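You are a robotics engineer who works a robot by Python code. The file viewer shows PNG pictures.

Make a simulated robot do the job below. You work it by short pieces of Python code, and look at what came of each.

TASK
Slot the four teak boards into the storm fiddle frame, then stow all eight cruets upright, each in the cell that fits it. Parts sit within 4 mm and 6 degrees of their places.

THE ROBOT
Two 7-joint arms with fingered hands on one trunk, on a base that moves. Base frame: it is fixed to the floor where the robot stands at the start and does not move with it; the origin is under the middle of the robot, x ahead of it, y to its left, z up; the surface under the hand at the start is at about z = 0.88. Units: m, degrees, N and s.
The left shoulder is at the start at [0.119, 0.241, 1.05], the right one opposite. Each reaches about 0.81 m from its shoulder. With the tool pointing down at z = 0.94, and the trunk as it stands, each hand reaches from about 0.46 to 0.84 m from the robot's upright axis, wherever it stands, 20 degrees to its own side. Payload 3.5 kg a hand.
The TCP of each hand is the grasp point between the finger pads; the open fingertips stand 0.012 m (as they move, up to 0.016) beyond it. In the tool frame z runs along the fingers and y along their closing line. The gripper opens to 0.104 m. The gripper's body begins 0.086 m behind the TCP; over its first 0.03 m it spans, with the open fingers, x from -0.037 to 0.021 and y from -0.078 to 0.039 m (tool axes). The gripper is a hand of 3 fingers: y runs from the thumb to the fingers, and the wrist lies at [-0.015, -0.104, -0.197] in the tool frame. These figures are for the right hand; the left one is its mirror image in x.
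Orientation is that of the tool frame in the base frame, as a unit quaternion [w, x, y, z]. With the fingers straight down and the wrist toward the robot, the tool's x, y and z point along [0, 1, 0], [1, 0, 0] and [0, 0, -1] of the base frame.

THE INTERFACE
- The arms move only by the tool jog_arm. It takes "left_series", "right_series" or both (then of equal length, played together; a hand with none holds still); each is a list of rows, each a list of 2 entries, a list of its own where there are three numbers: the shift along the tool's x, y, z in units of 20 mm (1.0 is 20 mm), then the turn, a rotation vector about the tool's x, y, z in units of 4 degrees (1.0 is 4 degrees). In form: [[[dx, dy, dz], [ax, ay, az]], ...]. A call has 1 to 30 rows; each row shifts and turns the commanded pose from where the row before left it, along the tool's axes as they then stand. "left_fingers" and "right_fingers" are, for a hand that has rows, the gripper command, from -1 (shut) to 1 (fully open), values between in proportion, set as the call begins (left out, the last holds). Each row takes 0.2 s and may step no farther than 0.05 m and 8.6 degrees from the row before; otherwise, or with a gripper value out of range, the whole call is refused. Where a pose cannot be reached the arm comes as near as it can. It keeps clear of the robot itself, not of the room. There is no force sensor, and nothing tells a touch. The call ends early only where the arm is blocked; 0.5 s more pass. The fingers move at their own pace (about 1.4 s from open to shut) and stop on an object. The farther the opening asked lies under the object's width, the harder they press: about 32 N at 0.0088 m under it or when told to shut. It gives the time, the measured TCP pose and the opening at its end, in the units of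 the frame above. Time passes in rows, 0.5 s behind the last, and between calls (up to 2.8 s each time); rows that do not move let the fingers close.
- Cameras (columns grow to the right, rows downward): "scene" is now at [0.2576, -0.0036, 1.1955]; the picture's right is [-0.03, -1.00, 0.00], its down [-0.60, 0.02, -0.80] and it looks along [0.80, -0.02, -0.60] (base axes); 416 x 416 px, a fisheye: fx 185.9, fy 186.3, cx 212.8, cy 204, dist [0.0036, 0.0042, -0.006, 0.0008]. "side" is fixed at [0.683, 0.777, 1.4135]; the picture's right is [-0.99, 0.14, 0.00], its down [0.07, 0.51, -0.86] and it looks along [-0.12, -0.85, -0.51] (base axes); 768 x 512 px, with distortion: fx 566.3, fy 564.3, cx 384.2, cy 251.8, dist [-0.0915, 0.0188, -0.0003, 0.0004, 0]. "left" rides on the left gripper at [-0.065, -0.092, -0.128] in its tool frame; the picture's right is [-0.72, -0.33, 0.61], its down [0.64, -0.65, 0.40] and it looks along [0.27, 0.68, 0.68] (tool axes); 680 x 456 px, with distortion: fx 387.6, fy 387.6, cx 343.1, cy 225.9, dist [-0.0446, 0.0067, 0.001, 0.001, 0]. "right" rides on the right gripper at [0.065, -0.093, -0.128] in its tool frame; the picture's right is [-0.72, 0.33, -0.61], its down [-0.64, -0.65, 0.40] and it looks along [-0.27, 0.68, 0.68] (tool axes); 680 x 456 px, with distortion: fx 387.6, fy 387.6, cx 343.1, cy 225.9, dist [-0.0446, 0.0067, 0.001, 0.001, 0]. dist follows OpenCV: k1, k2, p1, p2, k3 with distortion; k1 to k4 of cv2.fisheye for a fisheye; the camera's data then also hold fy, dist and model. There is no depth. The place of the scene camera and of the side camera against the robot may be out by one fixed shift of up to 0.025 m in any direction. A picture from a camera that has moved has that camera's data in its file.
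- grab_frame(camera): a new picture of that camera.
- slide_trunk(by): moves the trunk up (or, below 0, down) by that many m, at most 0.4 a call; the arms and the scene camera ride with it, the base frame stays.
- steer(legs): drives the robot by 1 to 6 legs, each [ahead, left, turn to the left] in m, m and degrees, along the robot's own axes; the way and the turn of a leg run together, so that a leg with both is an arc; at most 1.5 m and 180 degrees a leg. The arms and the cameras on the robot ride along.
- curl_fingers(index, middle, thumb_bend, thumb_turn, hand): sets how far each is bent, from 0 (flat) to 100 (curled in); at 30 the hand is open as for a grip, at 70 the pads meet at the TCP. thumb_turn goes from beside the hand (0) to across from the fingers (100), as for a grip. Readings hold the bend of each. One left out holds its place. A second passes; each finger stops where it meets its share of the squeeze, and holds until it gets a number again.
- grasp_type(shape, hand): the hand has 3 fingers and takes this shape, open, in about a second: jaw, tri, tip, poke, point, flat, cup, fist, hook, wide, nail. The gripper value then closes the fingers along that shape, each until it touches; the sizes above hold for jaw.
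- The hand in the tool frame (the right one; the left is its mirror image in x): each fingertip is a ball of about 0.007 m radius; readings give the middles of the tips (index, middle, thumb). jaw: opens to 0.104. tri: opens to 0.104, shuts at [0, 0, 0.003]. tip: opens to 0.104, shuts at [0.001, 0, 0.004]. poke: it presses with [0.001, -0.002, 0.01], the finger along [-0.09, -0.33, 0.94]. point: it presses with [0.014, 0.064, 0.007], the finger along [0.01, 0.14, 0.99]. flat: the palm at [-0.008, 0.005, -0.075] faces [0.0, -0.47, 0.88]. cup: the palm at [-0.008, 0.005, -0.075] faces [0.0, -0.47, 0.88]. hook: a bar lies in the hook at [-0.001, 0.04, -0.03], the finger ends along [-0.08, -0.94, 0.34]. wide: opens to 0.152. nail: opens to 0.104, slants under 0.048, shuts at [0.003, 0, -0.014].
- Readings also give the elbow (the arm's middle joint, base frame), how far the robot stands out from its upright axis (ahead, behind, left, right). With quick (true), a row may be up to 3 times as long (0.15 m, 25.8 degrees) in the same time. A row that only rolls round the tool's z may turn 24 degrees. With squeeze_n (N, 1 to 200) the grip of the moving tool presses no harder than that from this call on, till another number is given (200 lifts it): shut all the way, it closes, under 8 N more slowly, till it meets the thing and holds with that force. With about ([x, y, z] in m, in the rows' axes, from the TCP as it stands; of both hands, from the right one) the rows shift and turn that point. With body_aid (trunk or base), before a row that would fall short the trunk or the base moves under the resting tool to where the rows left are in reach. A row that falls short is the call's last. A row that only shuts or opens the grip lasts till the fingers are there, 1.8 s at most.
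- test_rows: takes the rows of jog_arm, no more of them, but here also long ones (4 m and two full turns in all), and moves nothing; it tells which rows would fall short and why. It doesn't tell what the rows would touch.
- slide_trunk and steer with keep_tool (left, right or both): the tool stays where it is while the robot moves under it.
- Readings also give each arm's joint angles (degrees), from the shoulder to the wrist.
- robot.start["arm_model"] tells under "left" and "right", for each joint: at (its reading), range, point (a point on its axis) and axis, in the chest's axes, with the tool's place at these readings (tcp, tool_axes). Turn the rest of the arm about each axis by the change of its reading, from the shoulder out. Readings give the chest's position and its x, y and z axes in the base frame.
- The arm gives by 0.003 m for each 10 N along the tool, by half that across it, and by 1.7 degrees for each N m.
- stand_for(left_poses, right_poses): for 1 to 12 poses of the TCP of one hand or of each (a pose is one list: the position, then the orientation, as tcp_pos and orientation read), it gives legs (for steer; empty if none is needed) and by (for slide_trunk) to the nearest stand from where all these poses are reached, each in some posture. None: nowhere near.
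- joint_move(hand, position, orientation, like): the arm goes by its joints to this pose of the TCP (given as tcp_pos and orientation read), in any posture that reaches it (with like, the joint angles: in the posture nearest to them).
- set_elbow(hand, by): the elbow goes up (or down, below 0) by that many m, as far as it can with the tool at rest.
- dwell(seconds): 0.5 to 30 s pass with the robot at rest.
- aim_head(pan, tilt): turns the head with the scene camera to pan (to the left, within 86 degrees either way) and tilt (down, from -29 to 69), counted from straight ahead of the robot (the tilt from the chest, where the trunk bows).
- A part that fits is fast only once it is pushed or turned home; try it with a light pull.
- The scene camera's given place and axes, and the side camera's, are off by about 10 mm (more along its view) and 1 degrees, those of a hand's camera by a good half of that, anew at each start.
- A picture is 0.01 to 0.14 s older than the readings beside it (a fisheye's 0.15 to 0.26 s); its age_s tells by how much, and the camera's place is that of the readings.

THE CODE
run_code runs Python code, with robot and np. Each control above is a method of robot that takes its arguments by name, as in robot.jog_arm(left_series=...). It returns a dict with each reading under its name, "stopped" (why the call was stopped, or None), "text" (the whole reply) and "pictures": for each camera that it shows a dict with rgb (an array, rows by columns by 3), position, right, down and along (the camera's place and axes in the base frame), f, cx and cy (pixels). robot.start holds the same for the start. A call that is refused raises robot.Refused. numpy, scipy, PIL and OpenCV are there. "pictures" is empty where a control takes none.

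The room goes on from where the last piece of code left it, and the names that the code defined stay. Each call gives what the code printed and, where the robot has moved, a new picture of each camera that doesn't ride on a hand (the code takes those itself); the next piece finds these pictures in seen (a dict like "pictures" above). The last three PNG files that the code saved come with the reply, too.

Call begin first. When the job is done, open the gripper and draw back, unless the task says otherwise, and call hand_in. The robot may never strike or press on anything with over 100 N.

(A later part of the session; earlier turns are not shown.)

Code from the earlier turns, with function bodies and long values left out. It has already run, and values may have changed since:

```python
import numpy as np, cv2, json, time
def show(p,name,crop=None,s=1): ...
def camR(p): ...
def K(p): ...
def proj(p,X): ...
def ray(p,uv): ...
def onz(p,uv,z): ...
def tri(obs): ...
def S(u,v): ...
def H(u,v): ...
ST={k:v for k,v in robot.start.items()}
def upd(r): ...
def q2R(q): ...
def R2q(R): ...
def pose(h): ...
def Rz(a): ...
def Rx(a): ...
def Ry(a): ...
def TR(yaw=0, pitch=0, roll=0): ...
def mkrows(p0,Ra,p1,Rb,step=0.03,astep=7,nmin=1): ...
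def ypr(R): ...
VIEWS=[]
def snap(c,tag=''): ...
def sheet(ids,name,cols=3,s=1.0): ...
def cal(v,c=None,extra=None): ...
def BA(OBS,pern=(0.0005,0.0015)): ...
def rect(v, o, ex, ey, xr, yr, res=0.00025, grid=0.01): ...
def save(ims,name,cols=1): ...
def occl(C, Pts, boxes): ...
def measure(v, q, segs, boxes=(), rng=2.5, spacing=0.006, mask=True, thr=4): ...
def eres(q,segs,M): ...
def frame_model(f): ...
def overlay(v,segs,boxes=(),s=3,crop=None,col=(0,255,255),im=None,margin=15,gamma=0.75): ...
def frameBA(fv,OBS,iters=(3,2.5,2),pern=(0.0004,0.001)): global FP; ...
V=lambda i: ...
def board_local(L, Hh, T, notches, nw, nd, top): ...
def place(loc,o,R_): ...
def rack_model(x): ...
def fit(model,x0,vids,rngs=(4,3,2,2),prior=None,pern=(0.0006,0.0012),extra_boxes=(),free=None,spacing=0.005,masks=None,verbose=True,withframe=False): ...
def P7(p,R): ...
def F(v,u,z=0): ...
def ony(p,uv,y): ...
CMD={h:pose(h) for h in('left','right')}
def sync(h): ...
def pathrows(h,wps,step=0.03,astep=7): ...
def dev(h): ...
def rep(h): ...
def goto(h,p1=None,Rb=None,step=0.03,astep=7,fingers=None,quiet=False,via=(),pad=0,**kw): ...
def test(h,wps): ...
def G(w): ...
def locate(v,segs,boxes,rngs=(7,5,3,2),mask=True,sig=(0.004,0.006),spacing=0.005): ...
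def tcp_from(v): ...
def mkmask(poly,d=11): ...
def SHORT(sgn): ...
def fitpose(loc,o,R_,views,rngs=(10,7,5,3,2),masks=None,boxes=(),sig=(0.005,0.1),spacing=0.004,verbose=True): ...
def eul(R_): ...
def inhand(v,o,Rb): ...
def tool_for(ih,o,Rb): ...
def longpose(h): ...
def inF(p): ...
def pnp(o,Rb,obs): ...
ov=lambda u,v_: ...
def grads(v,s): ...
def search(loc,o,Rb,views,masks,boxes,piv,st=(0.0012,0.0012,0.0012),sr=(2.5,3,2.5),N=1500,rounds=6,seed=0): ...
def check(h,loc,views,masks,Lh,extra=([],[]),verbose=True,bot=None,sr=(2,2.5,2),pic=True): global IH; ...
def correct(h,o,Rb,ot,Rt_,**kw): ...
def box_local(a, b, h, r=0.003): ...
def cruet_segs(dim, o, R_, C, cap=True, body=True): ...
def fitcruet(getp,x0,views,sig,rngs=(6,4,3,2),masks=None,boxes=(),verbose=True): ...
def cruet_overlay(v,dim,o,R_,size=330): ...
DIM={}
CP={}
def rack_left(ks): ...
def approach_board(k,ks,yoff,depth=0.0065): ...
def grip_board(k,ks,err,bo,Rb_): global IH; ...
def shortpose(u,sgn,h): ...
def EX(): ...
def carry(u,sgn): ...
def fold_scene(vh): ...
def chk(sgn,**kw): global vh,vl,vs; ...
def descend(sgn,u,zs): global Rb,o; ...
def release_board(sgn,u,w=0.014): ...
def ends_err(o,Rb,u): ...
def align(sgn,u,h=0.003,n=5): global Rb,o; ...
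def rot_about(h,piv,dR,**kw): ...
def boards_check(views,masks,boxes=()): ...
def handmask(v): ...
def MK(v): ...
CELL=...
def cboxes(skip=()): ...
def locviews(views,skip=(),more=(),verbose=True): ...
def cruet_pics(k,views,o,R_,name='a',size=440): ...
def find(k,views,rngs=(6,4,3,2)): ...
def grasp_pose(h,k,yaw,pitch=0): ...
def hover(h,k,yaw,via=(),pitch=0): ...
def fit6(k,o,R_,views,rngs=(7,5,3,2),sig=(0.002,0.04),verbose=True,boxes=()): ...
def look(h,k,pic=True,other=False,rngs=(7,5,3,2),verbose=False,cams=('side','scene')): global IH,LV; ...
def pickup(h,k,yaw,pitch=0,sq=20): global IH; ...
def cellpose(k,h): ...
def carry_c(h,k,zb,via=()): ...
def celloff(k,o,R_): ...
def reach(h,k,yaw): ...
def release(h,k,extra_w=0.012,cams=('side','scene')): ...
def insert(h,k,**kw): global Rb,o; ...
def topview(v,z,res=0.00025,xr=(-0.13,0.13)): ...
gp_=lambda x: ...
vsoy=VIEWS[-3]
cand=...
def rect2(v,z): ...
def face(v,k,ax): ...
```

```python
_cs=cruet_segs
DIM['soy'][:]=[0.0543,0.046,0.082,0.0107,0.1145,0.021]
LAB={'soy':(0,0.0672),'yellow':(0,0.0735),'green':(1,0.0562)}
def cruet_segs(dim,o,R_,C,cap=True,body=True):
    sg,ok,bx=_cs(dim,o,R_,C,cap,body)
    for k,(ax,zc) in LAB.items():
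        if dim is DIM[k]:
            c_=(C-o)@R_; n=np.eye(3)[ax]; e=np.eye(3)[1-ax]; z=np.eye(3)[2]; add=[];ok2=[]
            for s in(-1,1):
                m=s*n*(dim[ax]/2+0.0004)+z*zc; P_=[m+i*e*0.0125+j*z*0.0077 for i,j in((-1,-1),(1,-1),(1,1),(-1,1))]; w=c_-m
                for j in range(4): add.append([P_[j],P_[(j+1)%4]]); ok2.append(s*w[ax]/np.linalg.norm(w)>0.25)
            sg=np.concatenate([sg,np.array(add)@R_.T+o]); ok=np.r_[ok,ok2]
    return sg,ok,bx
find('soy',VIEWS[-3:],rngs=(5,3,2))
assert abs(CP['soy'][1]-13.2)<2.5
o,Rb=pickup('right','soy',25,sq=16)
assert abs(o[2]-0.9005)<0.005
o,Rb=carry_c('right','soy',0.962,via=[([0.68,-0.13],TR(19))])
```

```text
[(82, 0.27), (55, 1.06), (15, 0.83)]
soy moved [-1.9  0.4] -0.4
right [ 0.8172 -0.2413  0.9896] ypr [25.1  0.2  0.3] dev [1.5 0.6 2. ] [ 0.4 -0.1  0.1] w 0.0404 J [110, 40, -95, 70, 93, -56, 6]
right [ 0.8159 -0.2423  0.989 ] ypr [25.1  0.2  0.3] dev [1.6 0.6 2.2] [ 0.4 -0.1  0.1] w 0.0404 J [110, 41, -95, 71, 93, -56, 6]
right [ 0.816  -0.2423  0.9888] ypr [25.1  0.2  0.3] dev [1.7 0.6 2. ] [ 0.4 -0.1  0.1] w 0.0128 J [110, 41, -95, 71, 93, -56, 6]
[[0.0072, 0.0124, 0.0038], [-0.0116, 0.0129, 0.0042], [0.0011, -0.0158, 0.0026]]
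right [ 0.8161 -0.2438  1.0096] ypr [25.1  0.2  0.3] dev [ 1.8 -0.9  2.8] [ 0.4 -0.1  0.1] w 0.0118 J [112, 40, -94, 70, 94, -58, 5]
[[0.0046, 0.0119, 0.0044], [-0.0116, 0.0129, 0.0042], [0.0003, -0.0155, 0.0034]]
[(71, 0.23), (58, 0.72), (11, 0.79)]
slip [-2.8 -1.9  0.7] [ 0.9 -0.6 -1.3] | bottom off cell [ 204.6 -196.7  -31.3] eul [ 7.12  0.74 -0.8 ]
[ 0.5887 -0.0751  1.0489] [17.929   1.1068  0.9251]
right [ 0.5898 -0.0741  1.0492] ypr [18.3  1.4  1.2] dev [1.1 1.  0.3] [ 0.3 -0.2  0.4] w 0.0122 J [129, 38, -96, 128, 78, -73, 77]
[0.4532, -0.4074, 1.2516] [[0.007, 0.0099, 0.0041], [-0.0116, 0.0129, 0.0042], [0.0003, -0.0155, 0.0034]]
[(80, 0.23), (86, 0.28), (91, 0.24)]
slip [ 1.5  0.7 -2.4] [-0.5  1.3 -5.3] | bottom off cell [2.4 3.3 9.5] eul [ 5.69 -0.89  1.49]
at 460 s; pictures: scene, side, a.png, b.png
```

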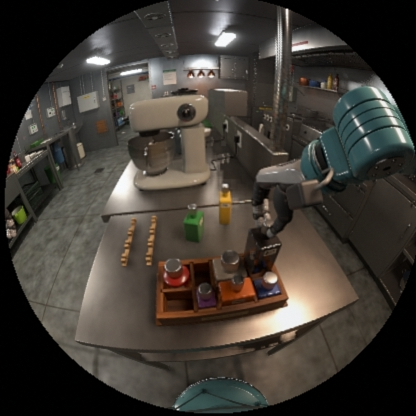

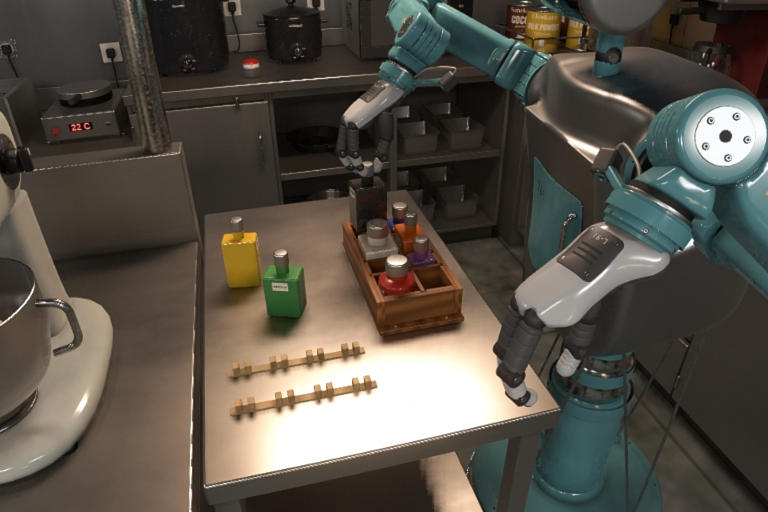

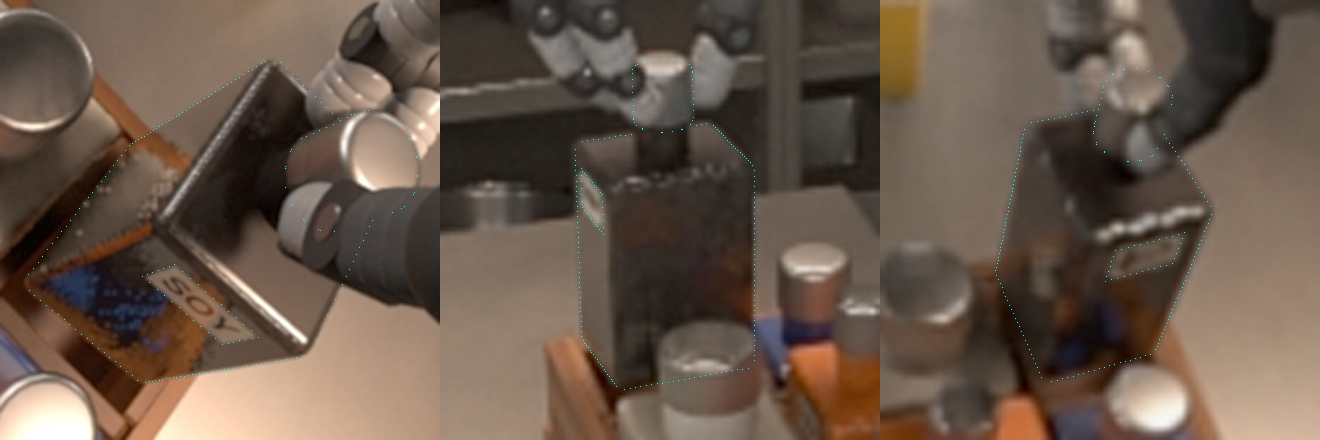

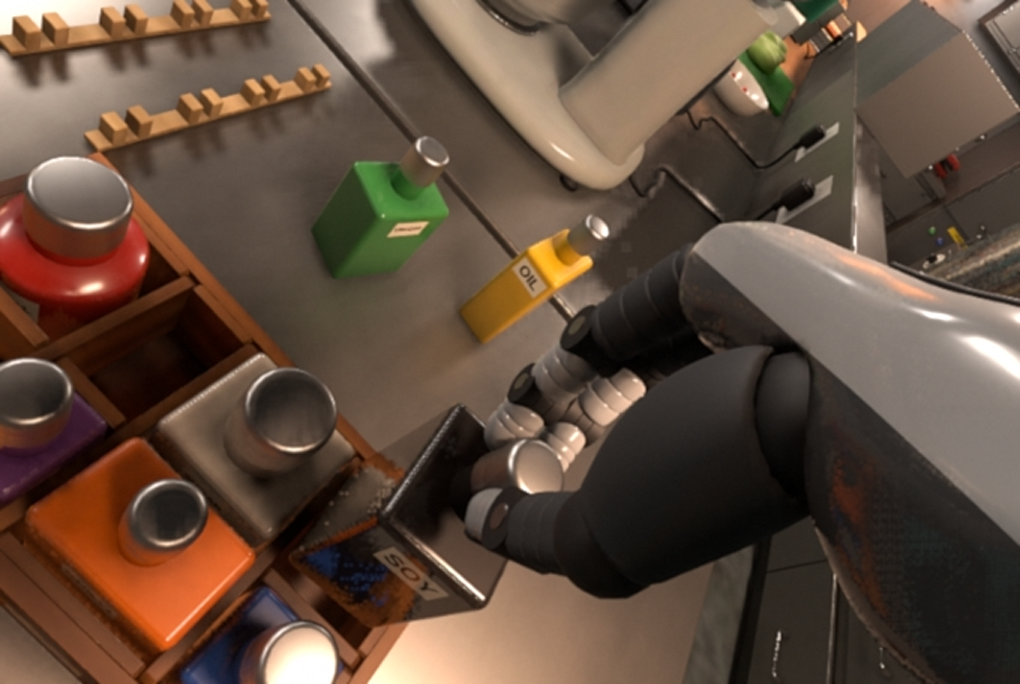

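```python
goto('right',pad=5,squeeze_n=12); print(ST['right_fingertips'])
o,Rb=look('right','soy')
if insert('right','soy'):
    d,a=celloff('soy',o,Rb); print(d,a)
    if abs(a[2])<2.5: release('right','soy')
```

```text
right [ 0.5896 -0.0746  1.0498] ypr [18.3  1.4  1.2] dev [0.9 0.5 0.9] [ 0.3 -0.2  0.4] w 0.0119 J [129, 38, -96, 128, 78, -73, 77]
[[0.0065, 0.0112, 0.0031], [-0.0116, 0.0129, 0.0042], [0.0013, -0.016, 0.0029]]
[(76, 0.24), (66, 0.39), (88, 0.25)]
slip [-1.5  1.6  3.3] [-0.3 -0.7  2.6] | bottom off cell [3.4 2.3 8.2] eul [ 3.11 -1.26  0.95]
[(74, 0.19), (57, 0.31), (86, 0.25)]
slip [ 1.3 -0.4 -2.2] [ 0.1  0.4 -0. ] | bottom off cell [ 0.2 -0.5  5.4] eul [-0.37  0.48  0.37]
[(71, 0.38), (39, 0.58), (94, 0.37)]
slip [ 2.3 -1.8  0.2] [1.  1.3 0.7] | bottom off cell [-0.8  2.  -4.6] eul [-0.89  1.63  1.55]
[(67, 0.23), (41, 0.59), (60, 0.3)]
slip [-0.5  3.   0.6] [-1.7 -1.1 -0.3] | bottom off cell [  0.8  -1.1 -24.1] eul [-0.58 -0.3   0.73]
right [ 0.5884 -0.0765  0.9965] ypr [15.  -0.2  0.4] dev [ 0.7 -0.7  0.5] [ 0.3 -0.   0.1] w 0.012 J [124, 36, -100, 130, 69, -74, 84]
[(49, 0.19), (39, 0.4), (46, 0.39)]
slip [-2.5 -0.1 -1.1] [ 0.4 -0.4 -0.2] | bottom off cell [  0.9  -1.1 -43.3] eul [-0.42 -0.27  0.17]
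[  0.854   -1.0974 -43.2748] [ 0.2028 -0.2496 -0.4202]
right [ 0.5897 -0.0763  0.9967] ypr [15.  -0.2  0.4] dev [ 2.  -0.5  1.3] [ 0.3 -0.   0.1] w 0.0302 J [124, 36, -100, 130, 69, -74, 84]
[(62, 0.29), (39, 0.36), (62, 0.34)]
placed soy [array([  0.6,  -0.4, -43.6]), array([ 0.3,  0.2, -0.7])]
at 472 s; pictures: scene, side, a.png, b.png, c.png
```

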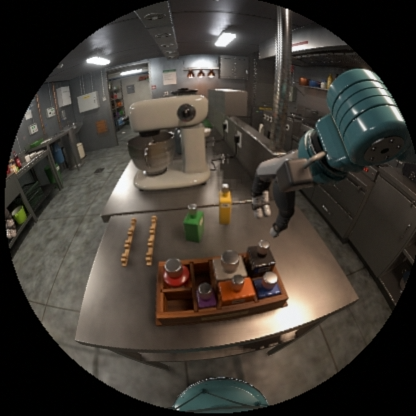

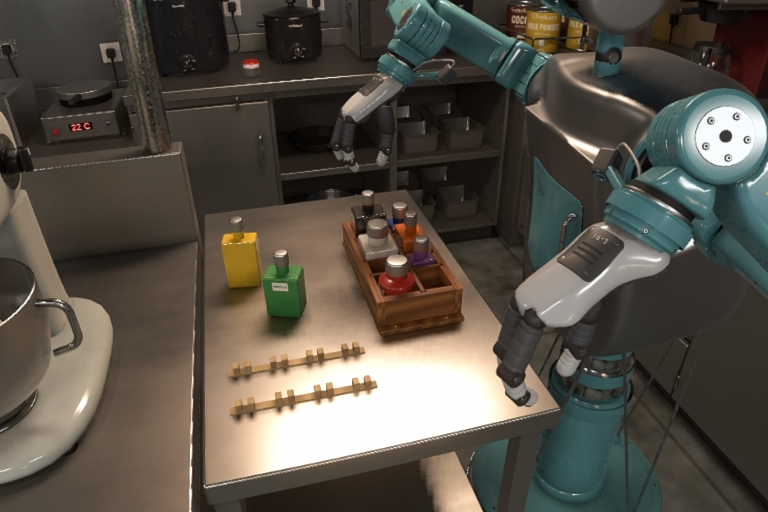

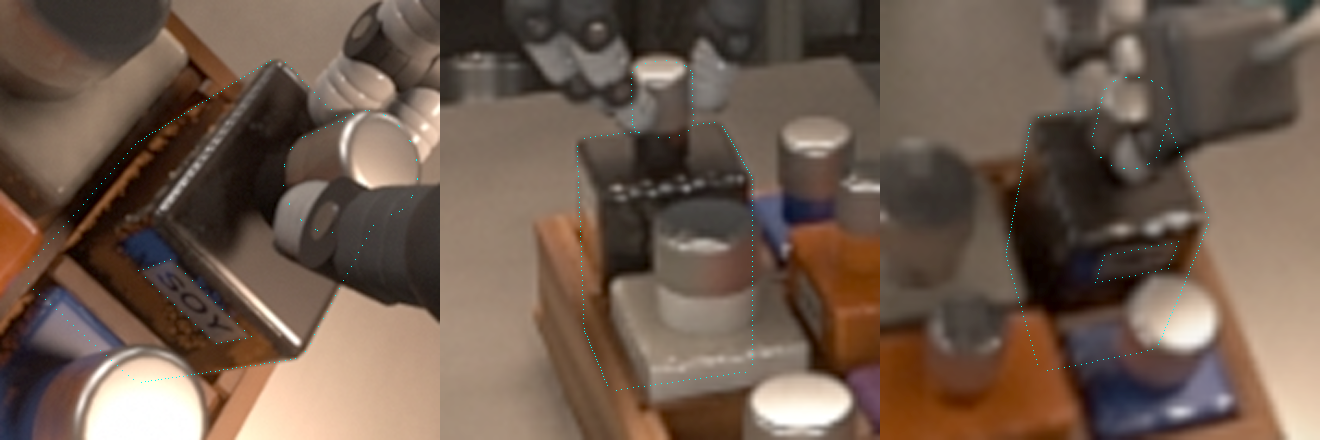

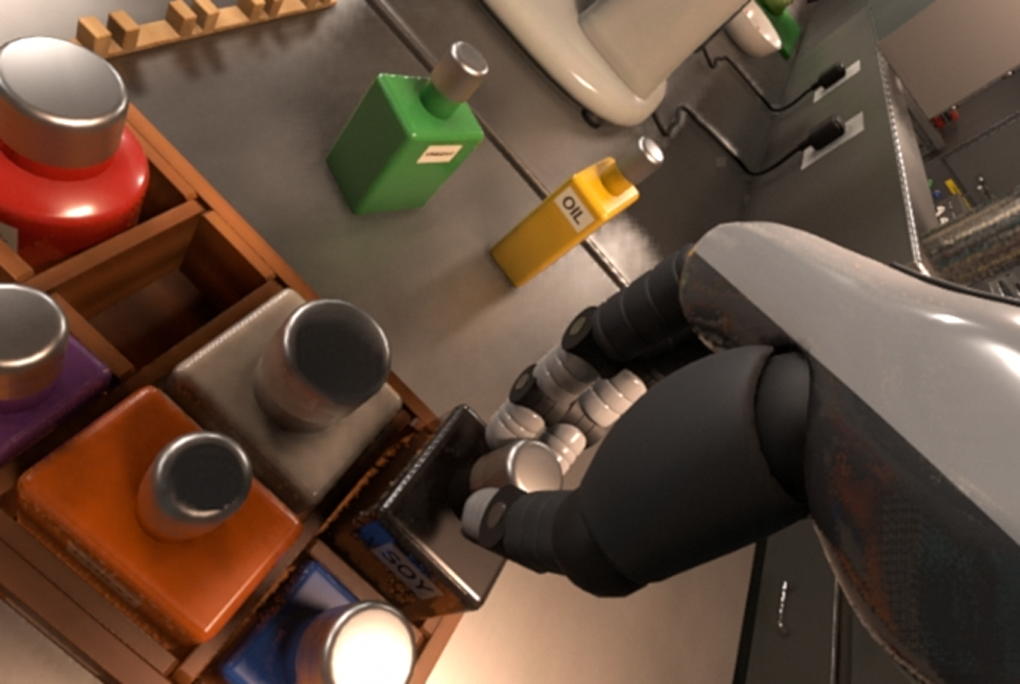

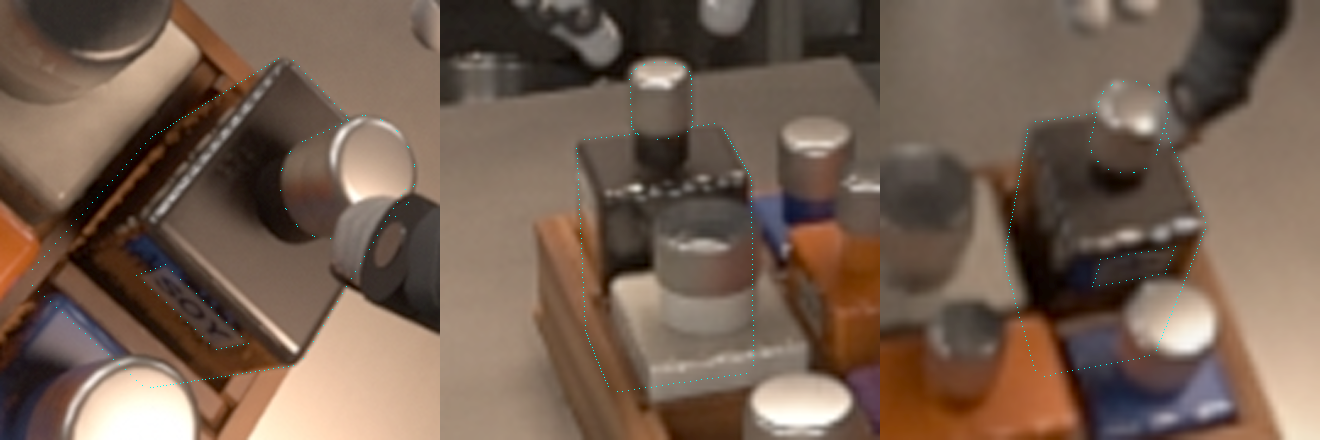

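```python
import inspect
r=goto('right',[0.66,-0.33,1.09],TR(10))
print(CMD['right'][0], CMD['left'][0])
for k in ('green','yellow'):
    print(k,CP[k],DIM[k],CELL[k])
```

```text
right [ 0.6637 -0.3302  1.0906] ypr [10.3  0.1  0.2] dev [ 3.7 -0.2  0.6] [ 0.2 -0.1  0.3] w 0.0302 J [130, 69, -96, 108, 89, -75, 30]
[ 0.66 -0.33  1.09] [0.5  0.46 1.08]
green (array([0.7362, 0.0673, 0.8805]), np.float64(-14.510037757110677)) [0.0543 0.0401 0.0724 0.0107 0.1055 0.0214] (np.float64(-0.031936233910698664), np.float64(0.0847778211828583), -90)
yellow (array([ 0.806 , -0.0207,  0.8805]), np.float64(-1.9539822458247866)) [0.0545 0.0324 0.0867 0.0097 0.121  0.0208] (np.float64(0.024809929308245014), np.float64(0.031815069374264426), 0)
at 475 s; pictures: scene, side
```

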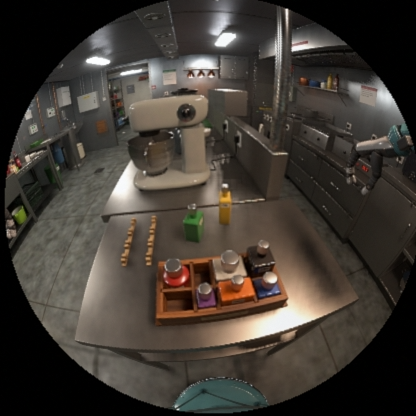

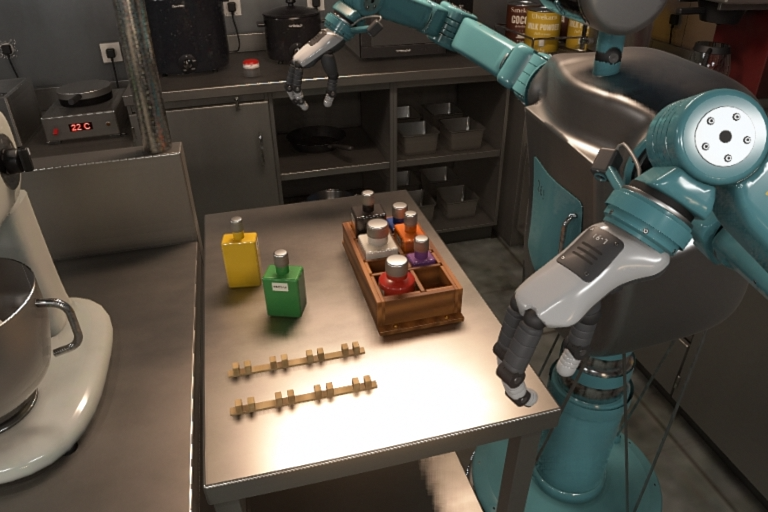

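```python
for yw in (0,10,20):
    p,R_=grasp_pose('left','green',yw)
    pc,Rc=cellpose('green',0.008)
    print(yw,p, test('left',[([0.62,0.25,1.08],TR(15)),(p+[0,0,0.08],R_),(p,R_),(p+[0,0,0.1],R_),(pc+[0,0,0.16],TR(yw-68.5)),(pc+[0,0,0.10],TR(yw-68.5)),(pc+[0,0,0.045],TR(yw-68.5))]))
```

```text
0 [0.7362 0.0658 0.9792] every row is in reach
left fingertips at the last pose, as now bent (base frame): [[0.512, 0.062, 0.978], [0.527, 0.068, 0.979], [0.499, 0.111, 0.98]]
10 [0.7365 0.0658 0.9792] every row is in reach
left fingertips at the last pose, as now bent (base frame): [[0.516, 0.062, 0.978], [0.53, 0.071, 0.979], [0.495, 0.109, 0.98]]
20 [0.7367 0.0659 0.9792] every row is in reach
left fingertips at the last pose, as now bent (base frame): [[0.52, 0.064, 0.978], [0.533, 0.075, 0.979], [0.491, 0.106, 0.98]]
at 475 s; pictures: scene, side
```

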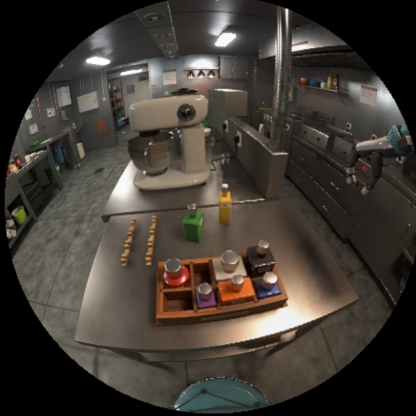

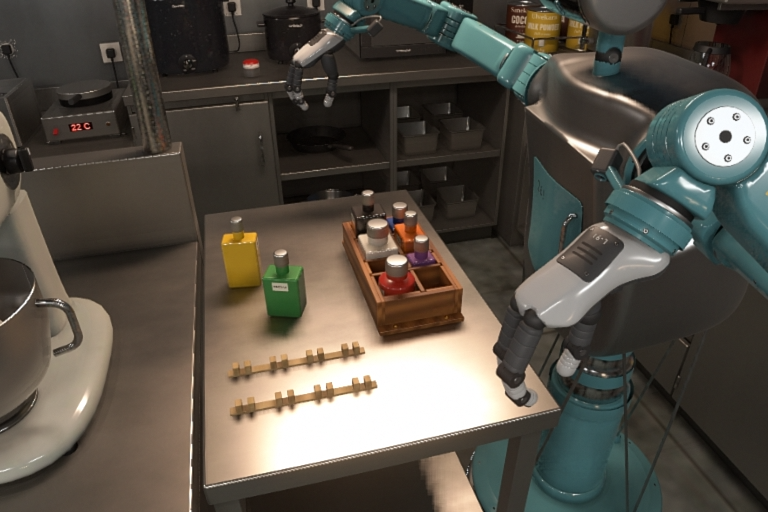

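```python
hover('left','green',5,via=[([0.62,0.28,1.08],TR(15))])
```

```text
left [0.7328 0.0642 1.0146] ypr [ 4.8  0.2 -0.1] dev [-3.5 -1.6  0.4] [-0.1 -0.2 -0.2] w 0.038 J [121, 20, -103, 93, 72, -75, 81]
[0.5021, 0.3194, 1.2338]
left [0. 0. 0. 0. 0. 0.] 0 nan
scene [ 1.3 -0.  -0.9 -0.3  1.  -0.9] 404 0.3
[(81, 0.44), (104, 0.33), (30, 0.22)]
green moved [-0.2  0.3] 0.3
at 480 s; pictures: scene, side, a.png, b.png
```

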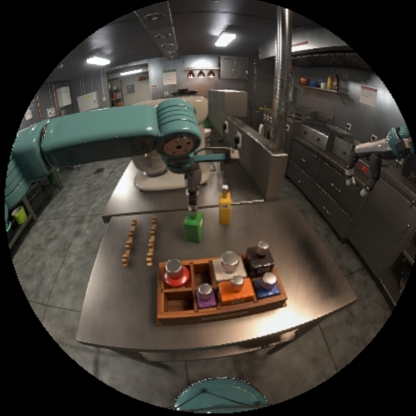

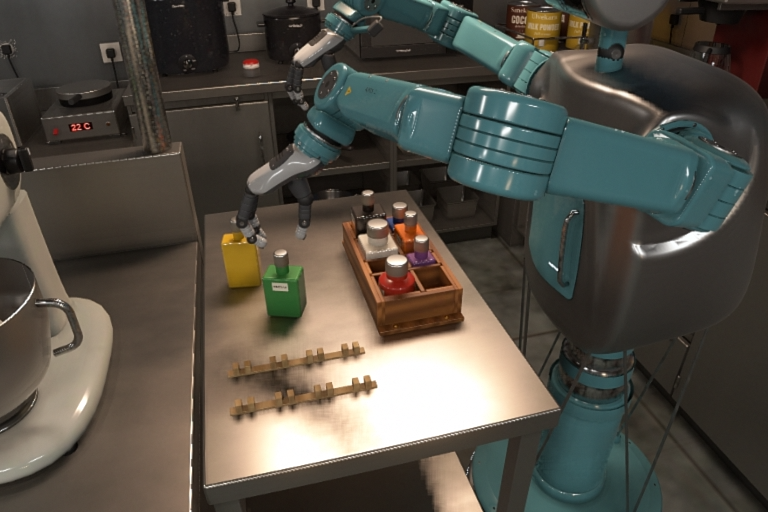

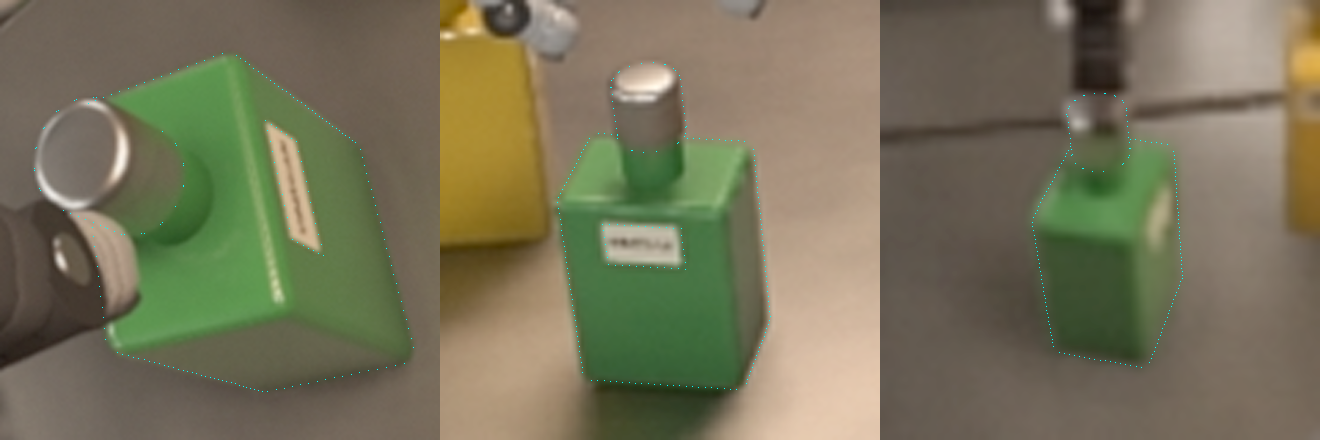

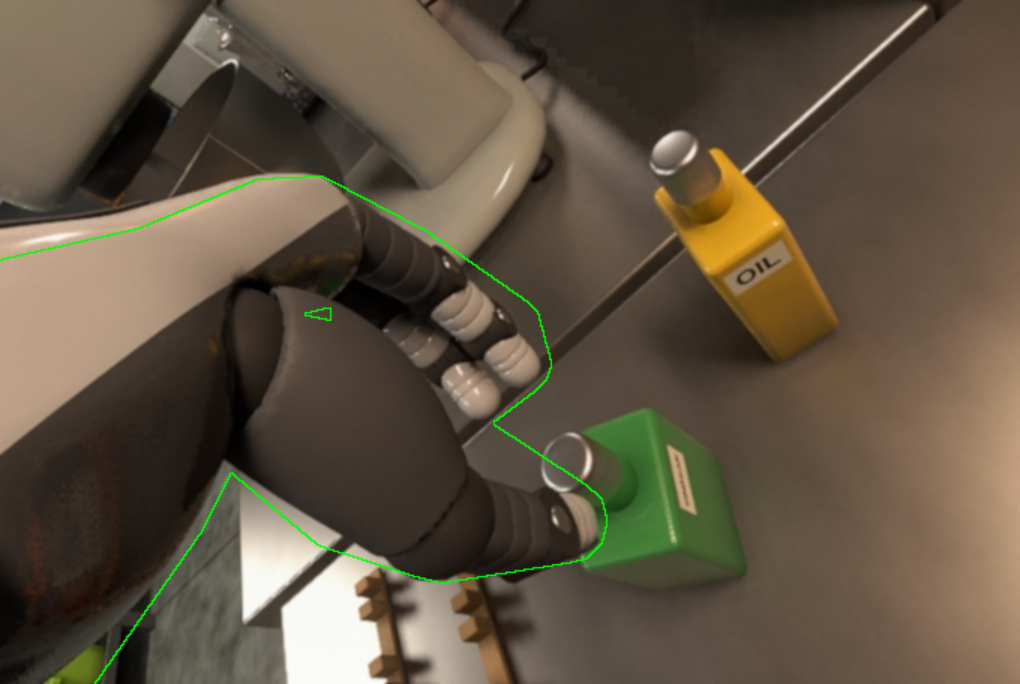

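```python
o,Rb=pickup('left','green',5,sq=14); print(o)
```

```text
left [0.7361 0.065  0.9793] ypr [ 4.8  0.2 -0.1] dev [-2.6 -2.2  0.4] [-0.1 -0.2 -0.2] w 0.038 J [118, 21, -104, 94, 68, -74, 83]
left [0.7361 0.065  0.9788] ypr [ 4.8  0.2 -0.1] dev [-2.6 -2.2 -0.1] [-0.1 -0.2 -0.2] w 0.0116 J [118, 21, -104, 94, 68, -74, 83]
[[-0.0064, 0.0132, 0.004], [0.011, 0.0129, 0.0039], [0.0006, -0.0166, 0.0029]]
left [0.7352 0.0661 0.9971] ypr [ 4.8  0.2 -0.1] dev [-3.5 -1.1 -1.8] [-0.1 -0.2 -0.2] w 0.0109 J [119, 21, -102, 94, 70, -76, 81]
[[-0.0056, 0.0125, 0.004], [0.0105, 0.0118, 0.004], [0.0006, -0.0166, 0.0029]]
[(63, 0.25), (98, 0.31), (53, 0.47)]
slip [ 0.2 -1.6 -0.5] [ 0.9 -0.1  1.6] | bottom off cell [218.8 -45.  -32.5] eul [-22.72   0.8   -0.39]
[0.7335 0.0687 0.8993]
at 485 s; pictures: scene, side, a.png, b.png
```

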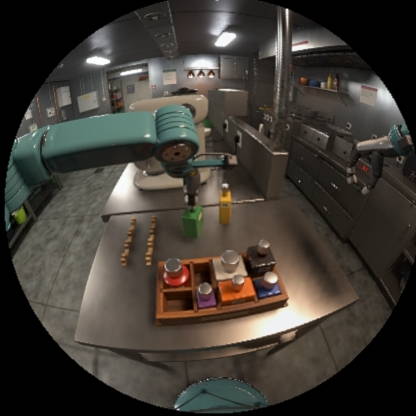

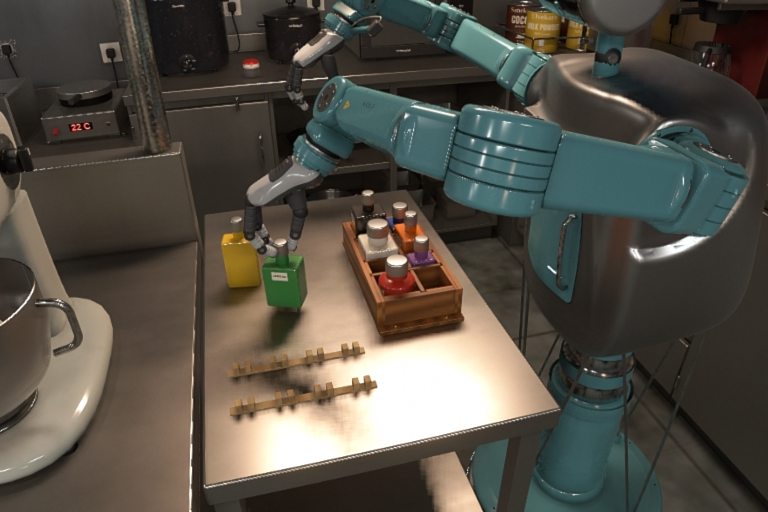

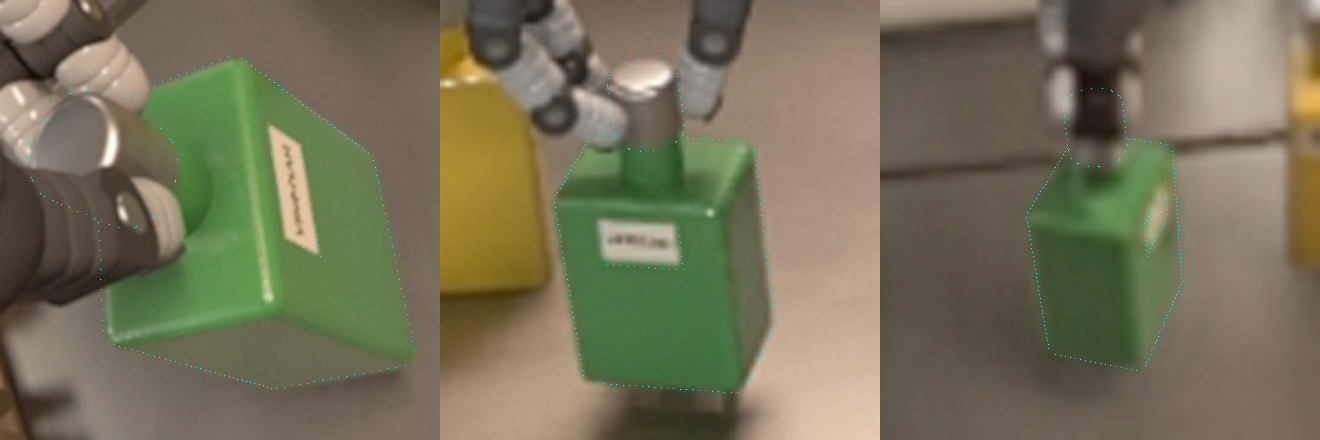

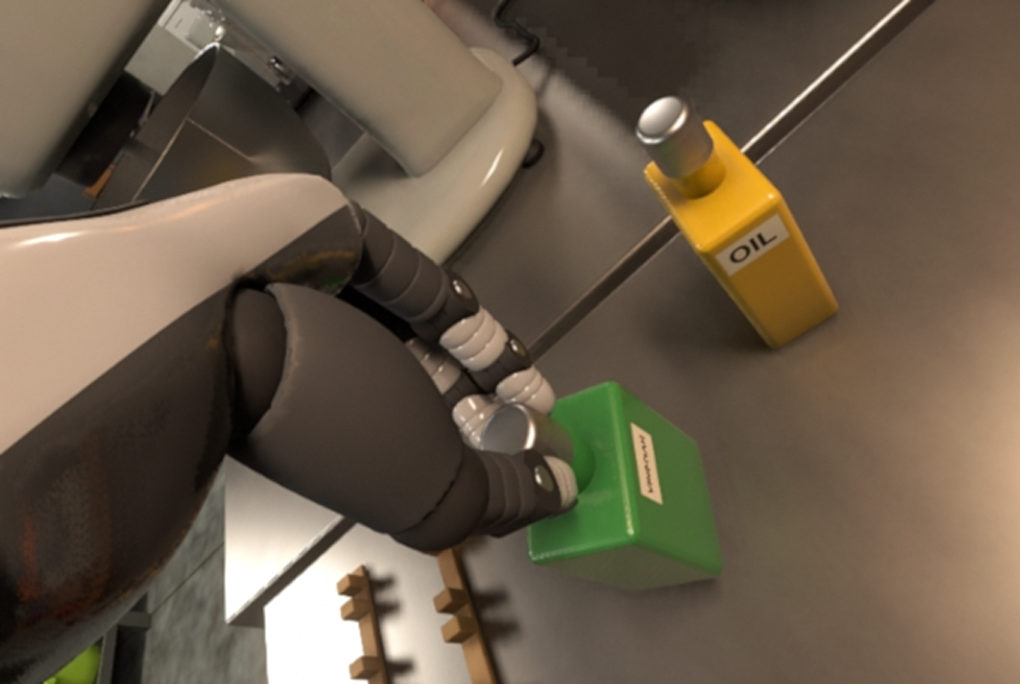

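```python
assert abs(o[2]-0.9005)<0.005
o,Rb=carry_c('left','green',1.0,via=[([0.64,0.11],TR(-30))])
```

```text
[0.5082 0.0857 1.0377] [-62.5048   1.1255  -0.0096]
left [0.5033 0.0854 1.0367] ypr [-62.5   1.1   0.4] dev [-4.9 -0.3 -1. ] [ 0.3 -0.4  0.1] w 0.0102 J [120, 52, -85, 138, 95, -60, 28]
[0.4227, 0.4613, 1.198] [[-0.0056, 0.0125, 0.004], [0.0114, 0.0126, 0.0039], [0.0006, -0.0166, 0.0029]]
[(73, 0.53), (86, 0.34), (84, 0.32)]
slip [-0.3 -0.2  3.1] [ 0.2 -0.8 -0.9] | bottom off cell [-4.8  0.6  4.5] eul [-89.05   0.25  -0.45]
at 493 s; pictures: scene, side, a.png, b.png
```

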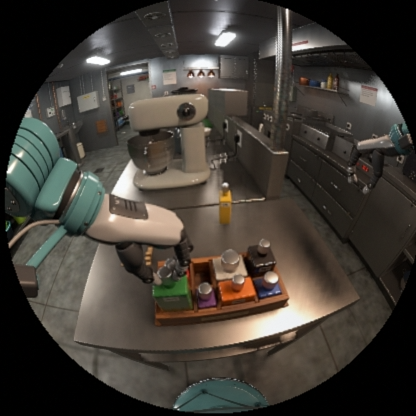

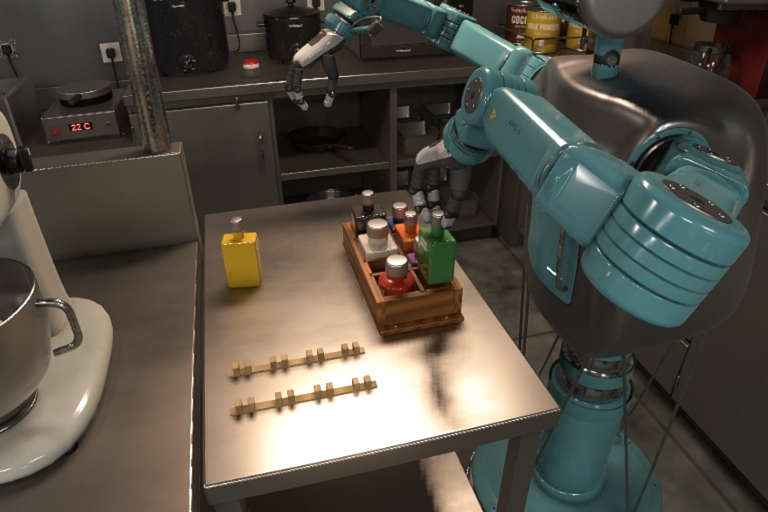

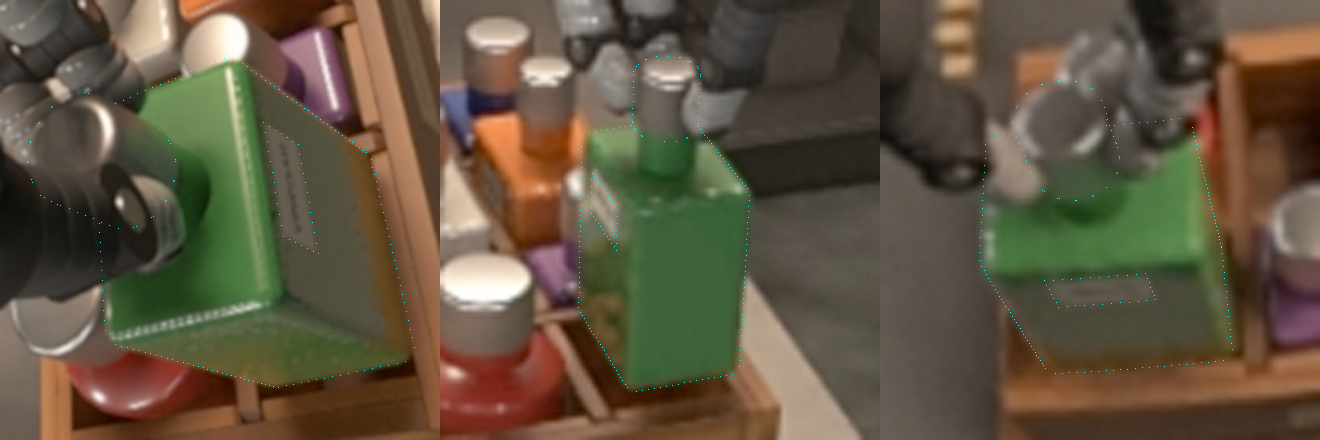

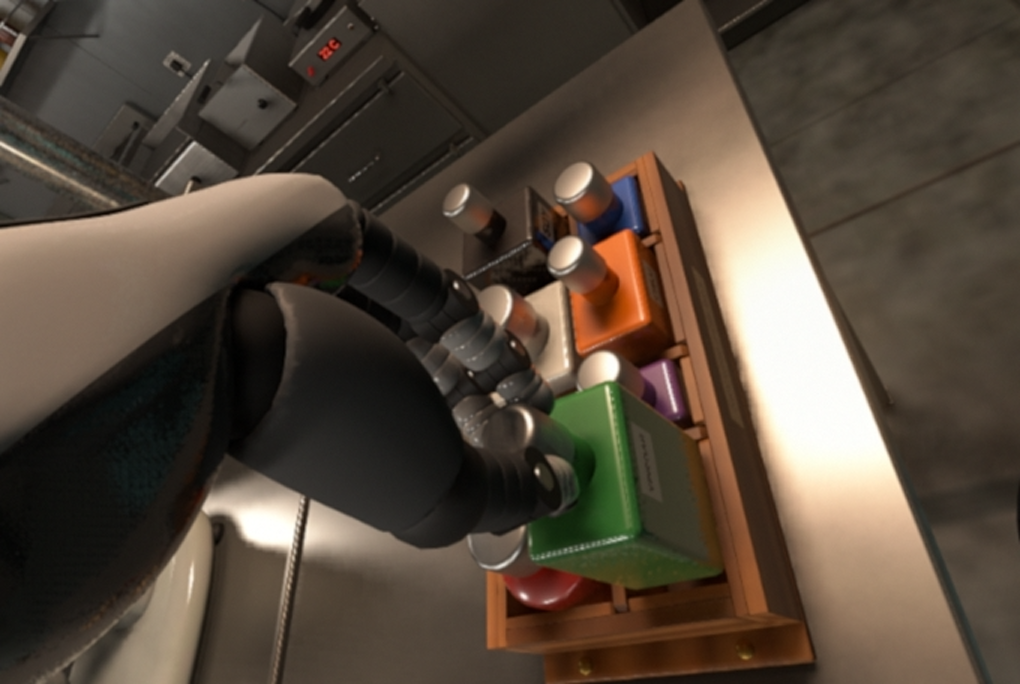

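```python
goto('left',pad=5,squeeze_n=12); o,Rb=look('left','green')
if insert('left','green'):
    d,a=celloff('green',o,Rb); print(d,a)
```

```text
left [0.5033 0.0853 1.0368] ypr [-62.5   1.2   0.4] dev [-4.9 -0.4 -0.9] [ 0.2 -0.4  0.1] w 0.0105 J [120, 52, -85, 138, 95, -60, 28]
[(69, 0.55), (91, 0.44), (84, 0.49)]
slip [ 0.6 -1.1  0.1] [0.9 0.4 0.2] | bottom off cell [-4.5  1.7  4.5] eul [-89.21   1.07  -0.35]
[(72, 0.41), (92, 0.52), (71, 0.68)]
slip [-0.2  1.6 -0.9] [-0.9  0.5  0.2] | bottom off cell [ 1.9 -0.5  3.2] eul [-90.31  -0.5    0.81]
[(74, 0.4), (79, 0.38), (74, 0.69)]
slip [-0.3 -0.4 -1.1] [0.1 0.2 0.1] | bottom off cell [ 0.6 -0.8  5. ] eul [-89.86  -0.16   0.21]
[(70, 0.49), (82, 0.42), (85, 0.38)]
slip [ 0.6 -0.5  1.8] [ 0.3 -0.8 -0.3] | bottom off cell [-0.5  0.1 -6.7] eul [-89.59  -0.29  -0.72]
[(47, 0.4), (63, 0.57), (52, 0.62)]
slip [ 1.2 -0.2 -4.2] [-0.9  1.2  0.2] | bottom off cell [  1.   -0.2 -22. ] eul [-89.81  -0.75   0.73]
left [0.5089 0.0869 0.9873] ypr [-62.8   2.   -0.1] dev [-2.6  0.7 -2.3] [-0.2 -0.7  0.2] w 0.0101 J [113, 54, -90, 140, 84, -55, 28]
[(37, 0.4), (49, 0.41), (44, 0.78)]
slip [-0.3  2.5  1.9] [-0.6  0.  -0.1] | bottom off cell [  1.6  -0.4 -42.8] eul [-89.84  -1.26   1.05]
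[  1.604   -0.4358 -42.8393] [-1.1205 -1.1985  0.1745]
at 500 s; pictures: scene, side, a.png, b.png
```

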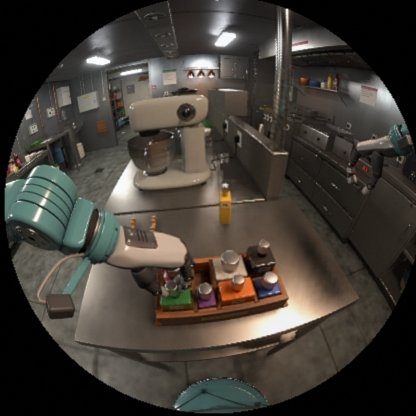

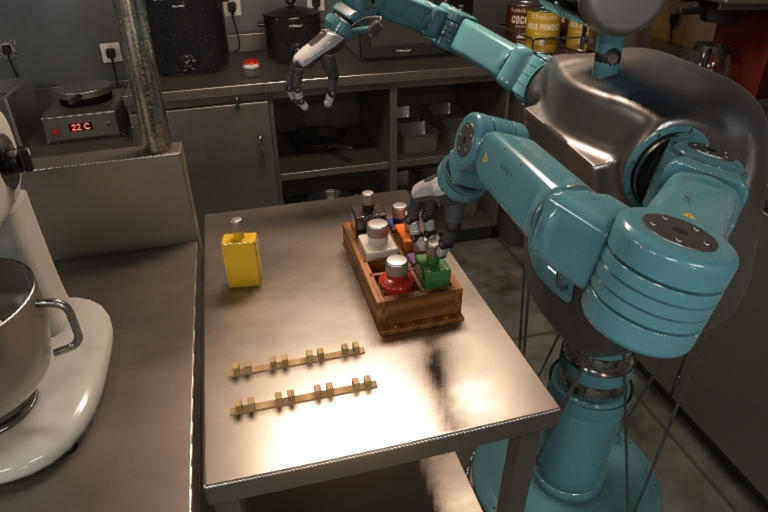

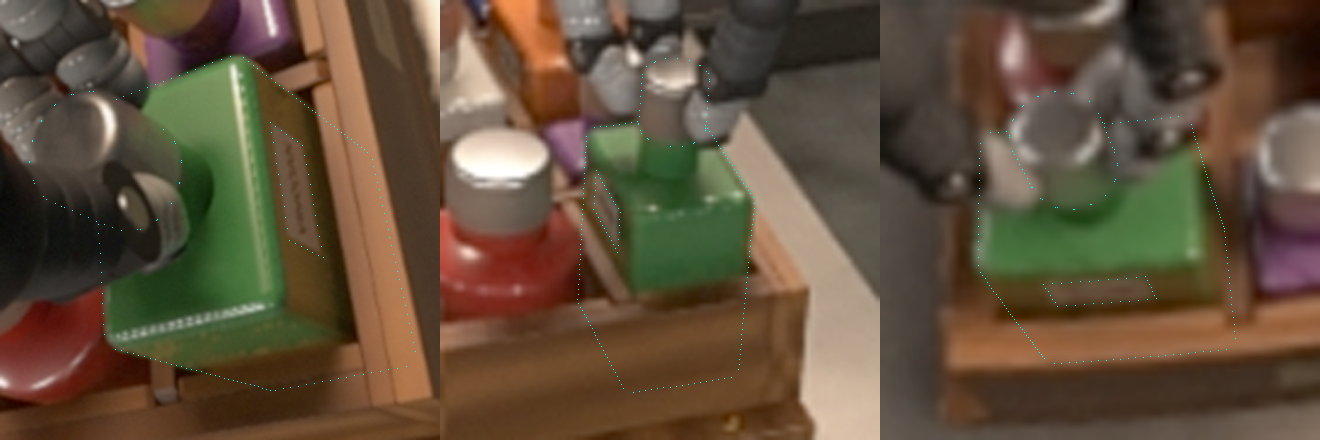

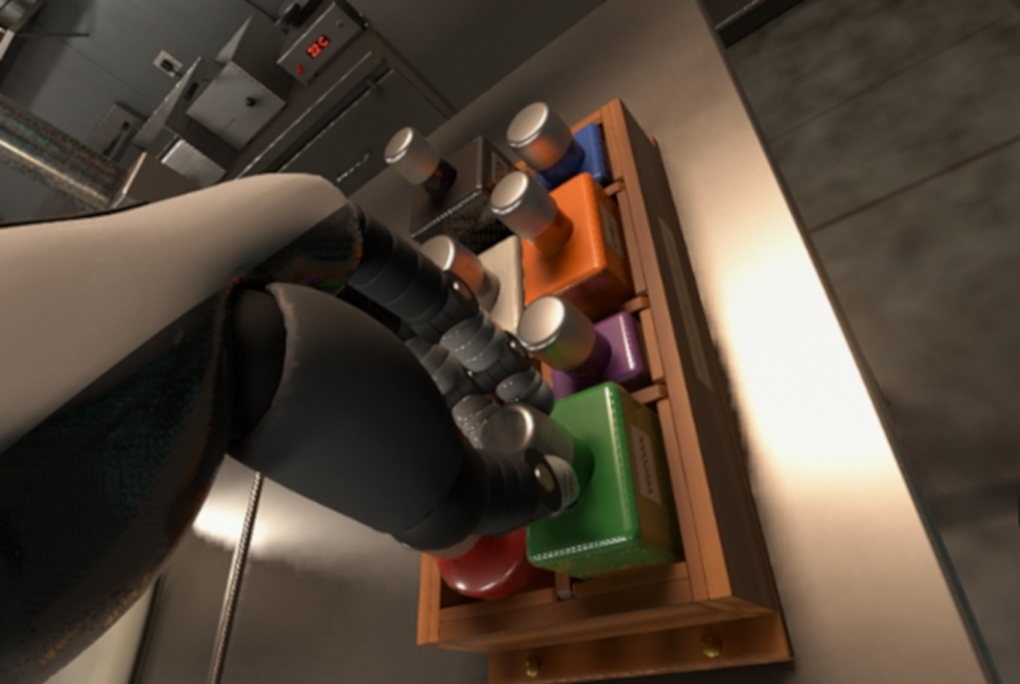

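```python
release('left','green'); print(pose('left')[0])
```

```text
left [0.5086 0.0868 0.9864] ypr [-62.8   2.   -0.1] dev [-2.9  0.6 -2.2] [-0.2 -0.7  0.2] w 0.0325 J [112, 54, -90, 140, 84, -55, 28]
[(48, 0.31), (58, 0.2), (44, 0.4)]
placed green [array([  0.8,   0.4, -43.4]), array([0. , 0.3, 0. ])]
[0.5082 0.086  1.0582]
at 506 s; pictures: scene, side, c.png
```

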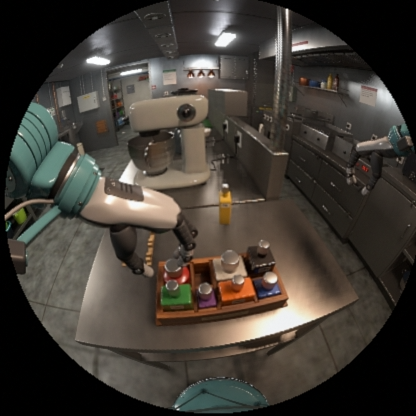

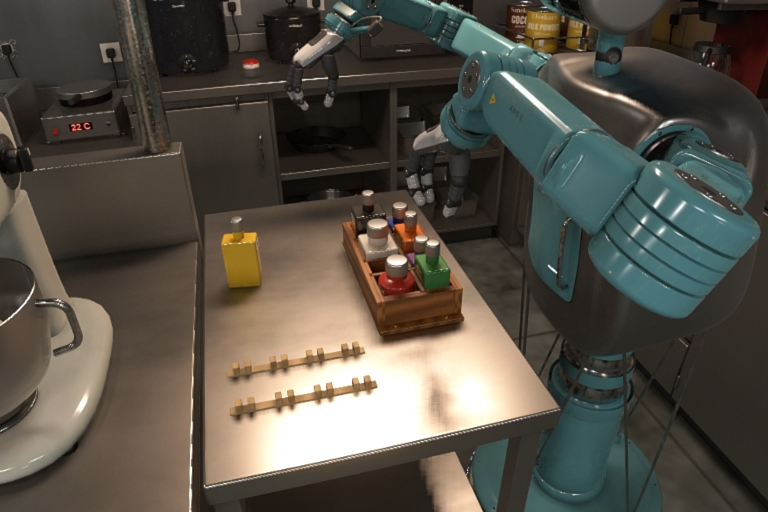

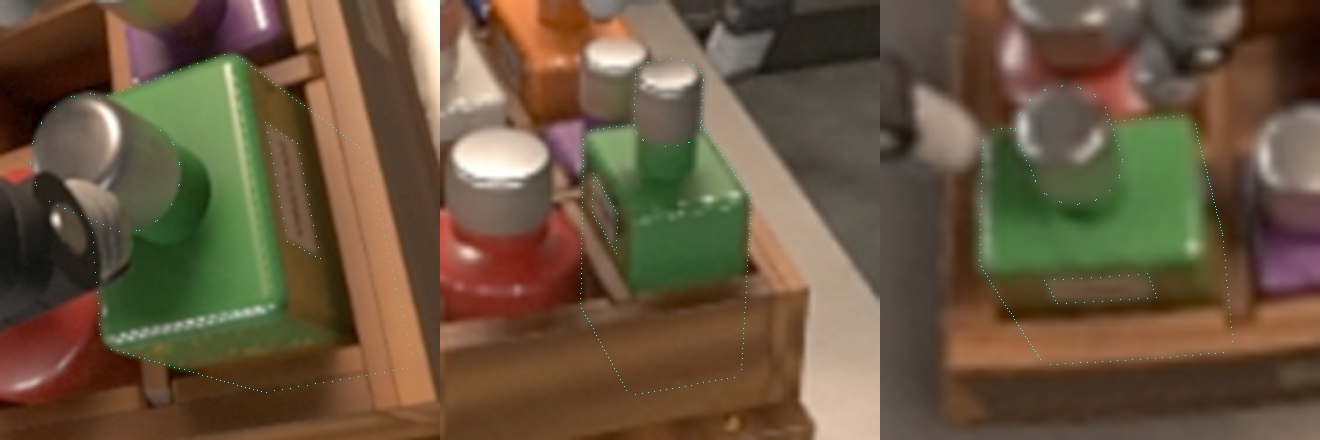

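```python
pc,Rc=cellpose('yellow',0.008); print(pc)
for yw in (-10,-20,-30,-40):
    p,R_=grasp_pose('left','yellow',yw)
    print(yw,p, test('left',[([0.62,0.08,1.09],TR(-40)),(p+[0,0,0.08],R_),(p,R_),(p+[0,0,0.12],R_),(pc+[0,0,0.18],TR(yw+9)),(pc+[0,0,0.11],TR(yw+9)),(pc+[0,0,0.06],TR(yw+9))])[:200])
```

```text
[0.5736 0.0413 0.9398]
-10 [ 0.8058 -0.0222  0.9947] every row is in reach
left fingertips at the last pose, as now bent (base frame): [[0.594, 0.035, 0.994], [0.595, 0.052, 0.994], [0.546, 0.042, 0.995]]
-20 [ 0.8055 -0.0221  0.9947] every row is in reach
left fingertips at the last pose, as now bent (base frame): [[0.593, 0.031, 0.994], [0.596, 0.047, 0.994], [0.546, 0.046, 0.995]]
-30 [ 0.8053 -0.022   0.9947] every row is in reach
left fingertips at the last pose, as now bent (base frame): [[0.591, 0.027, 0.994], [0.597, 0.043, 0.994], [0.547, 0.05, 0.995]]
-40 [ 0.8051 -0.0219  0.9947] every row is in reach
left fingertips at the last pose, as now bent (base frame): [[0.588, 0.024, 0.994], [0.597, 0.038, 0.994], [0.549, 0.054, 0.995]]
at 506 s; pictures: scene, side
```

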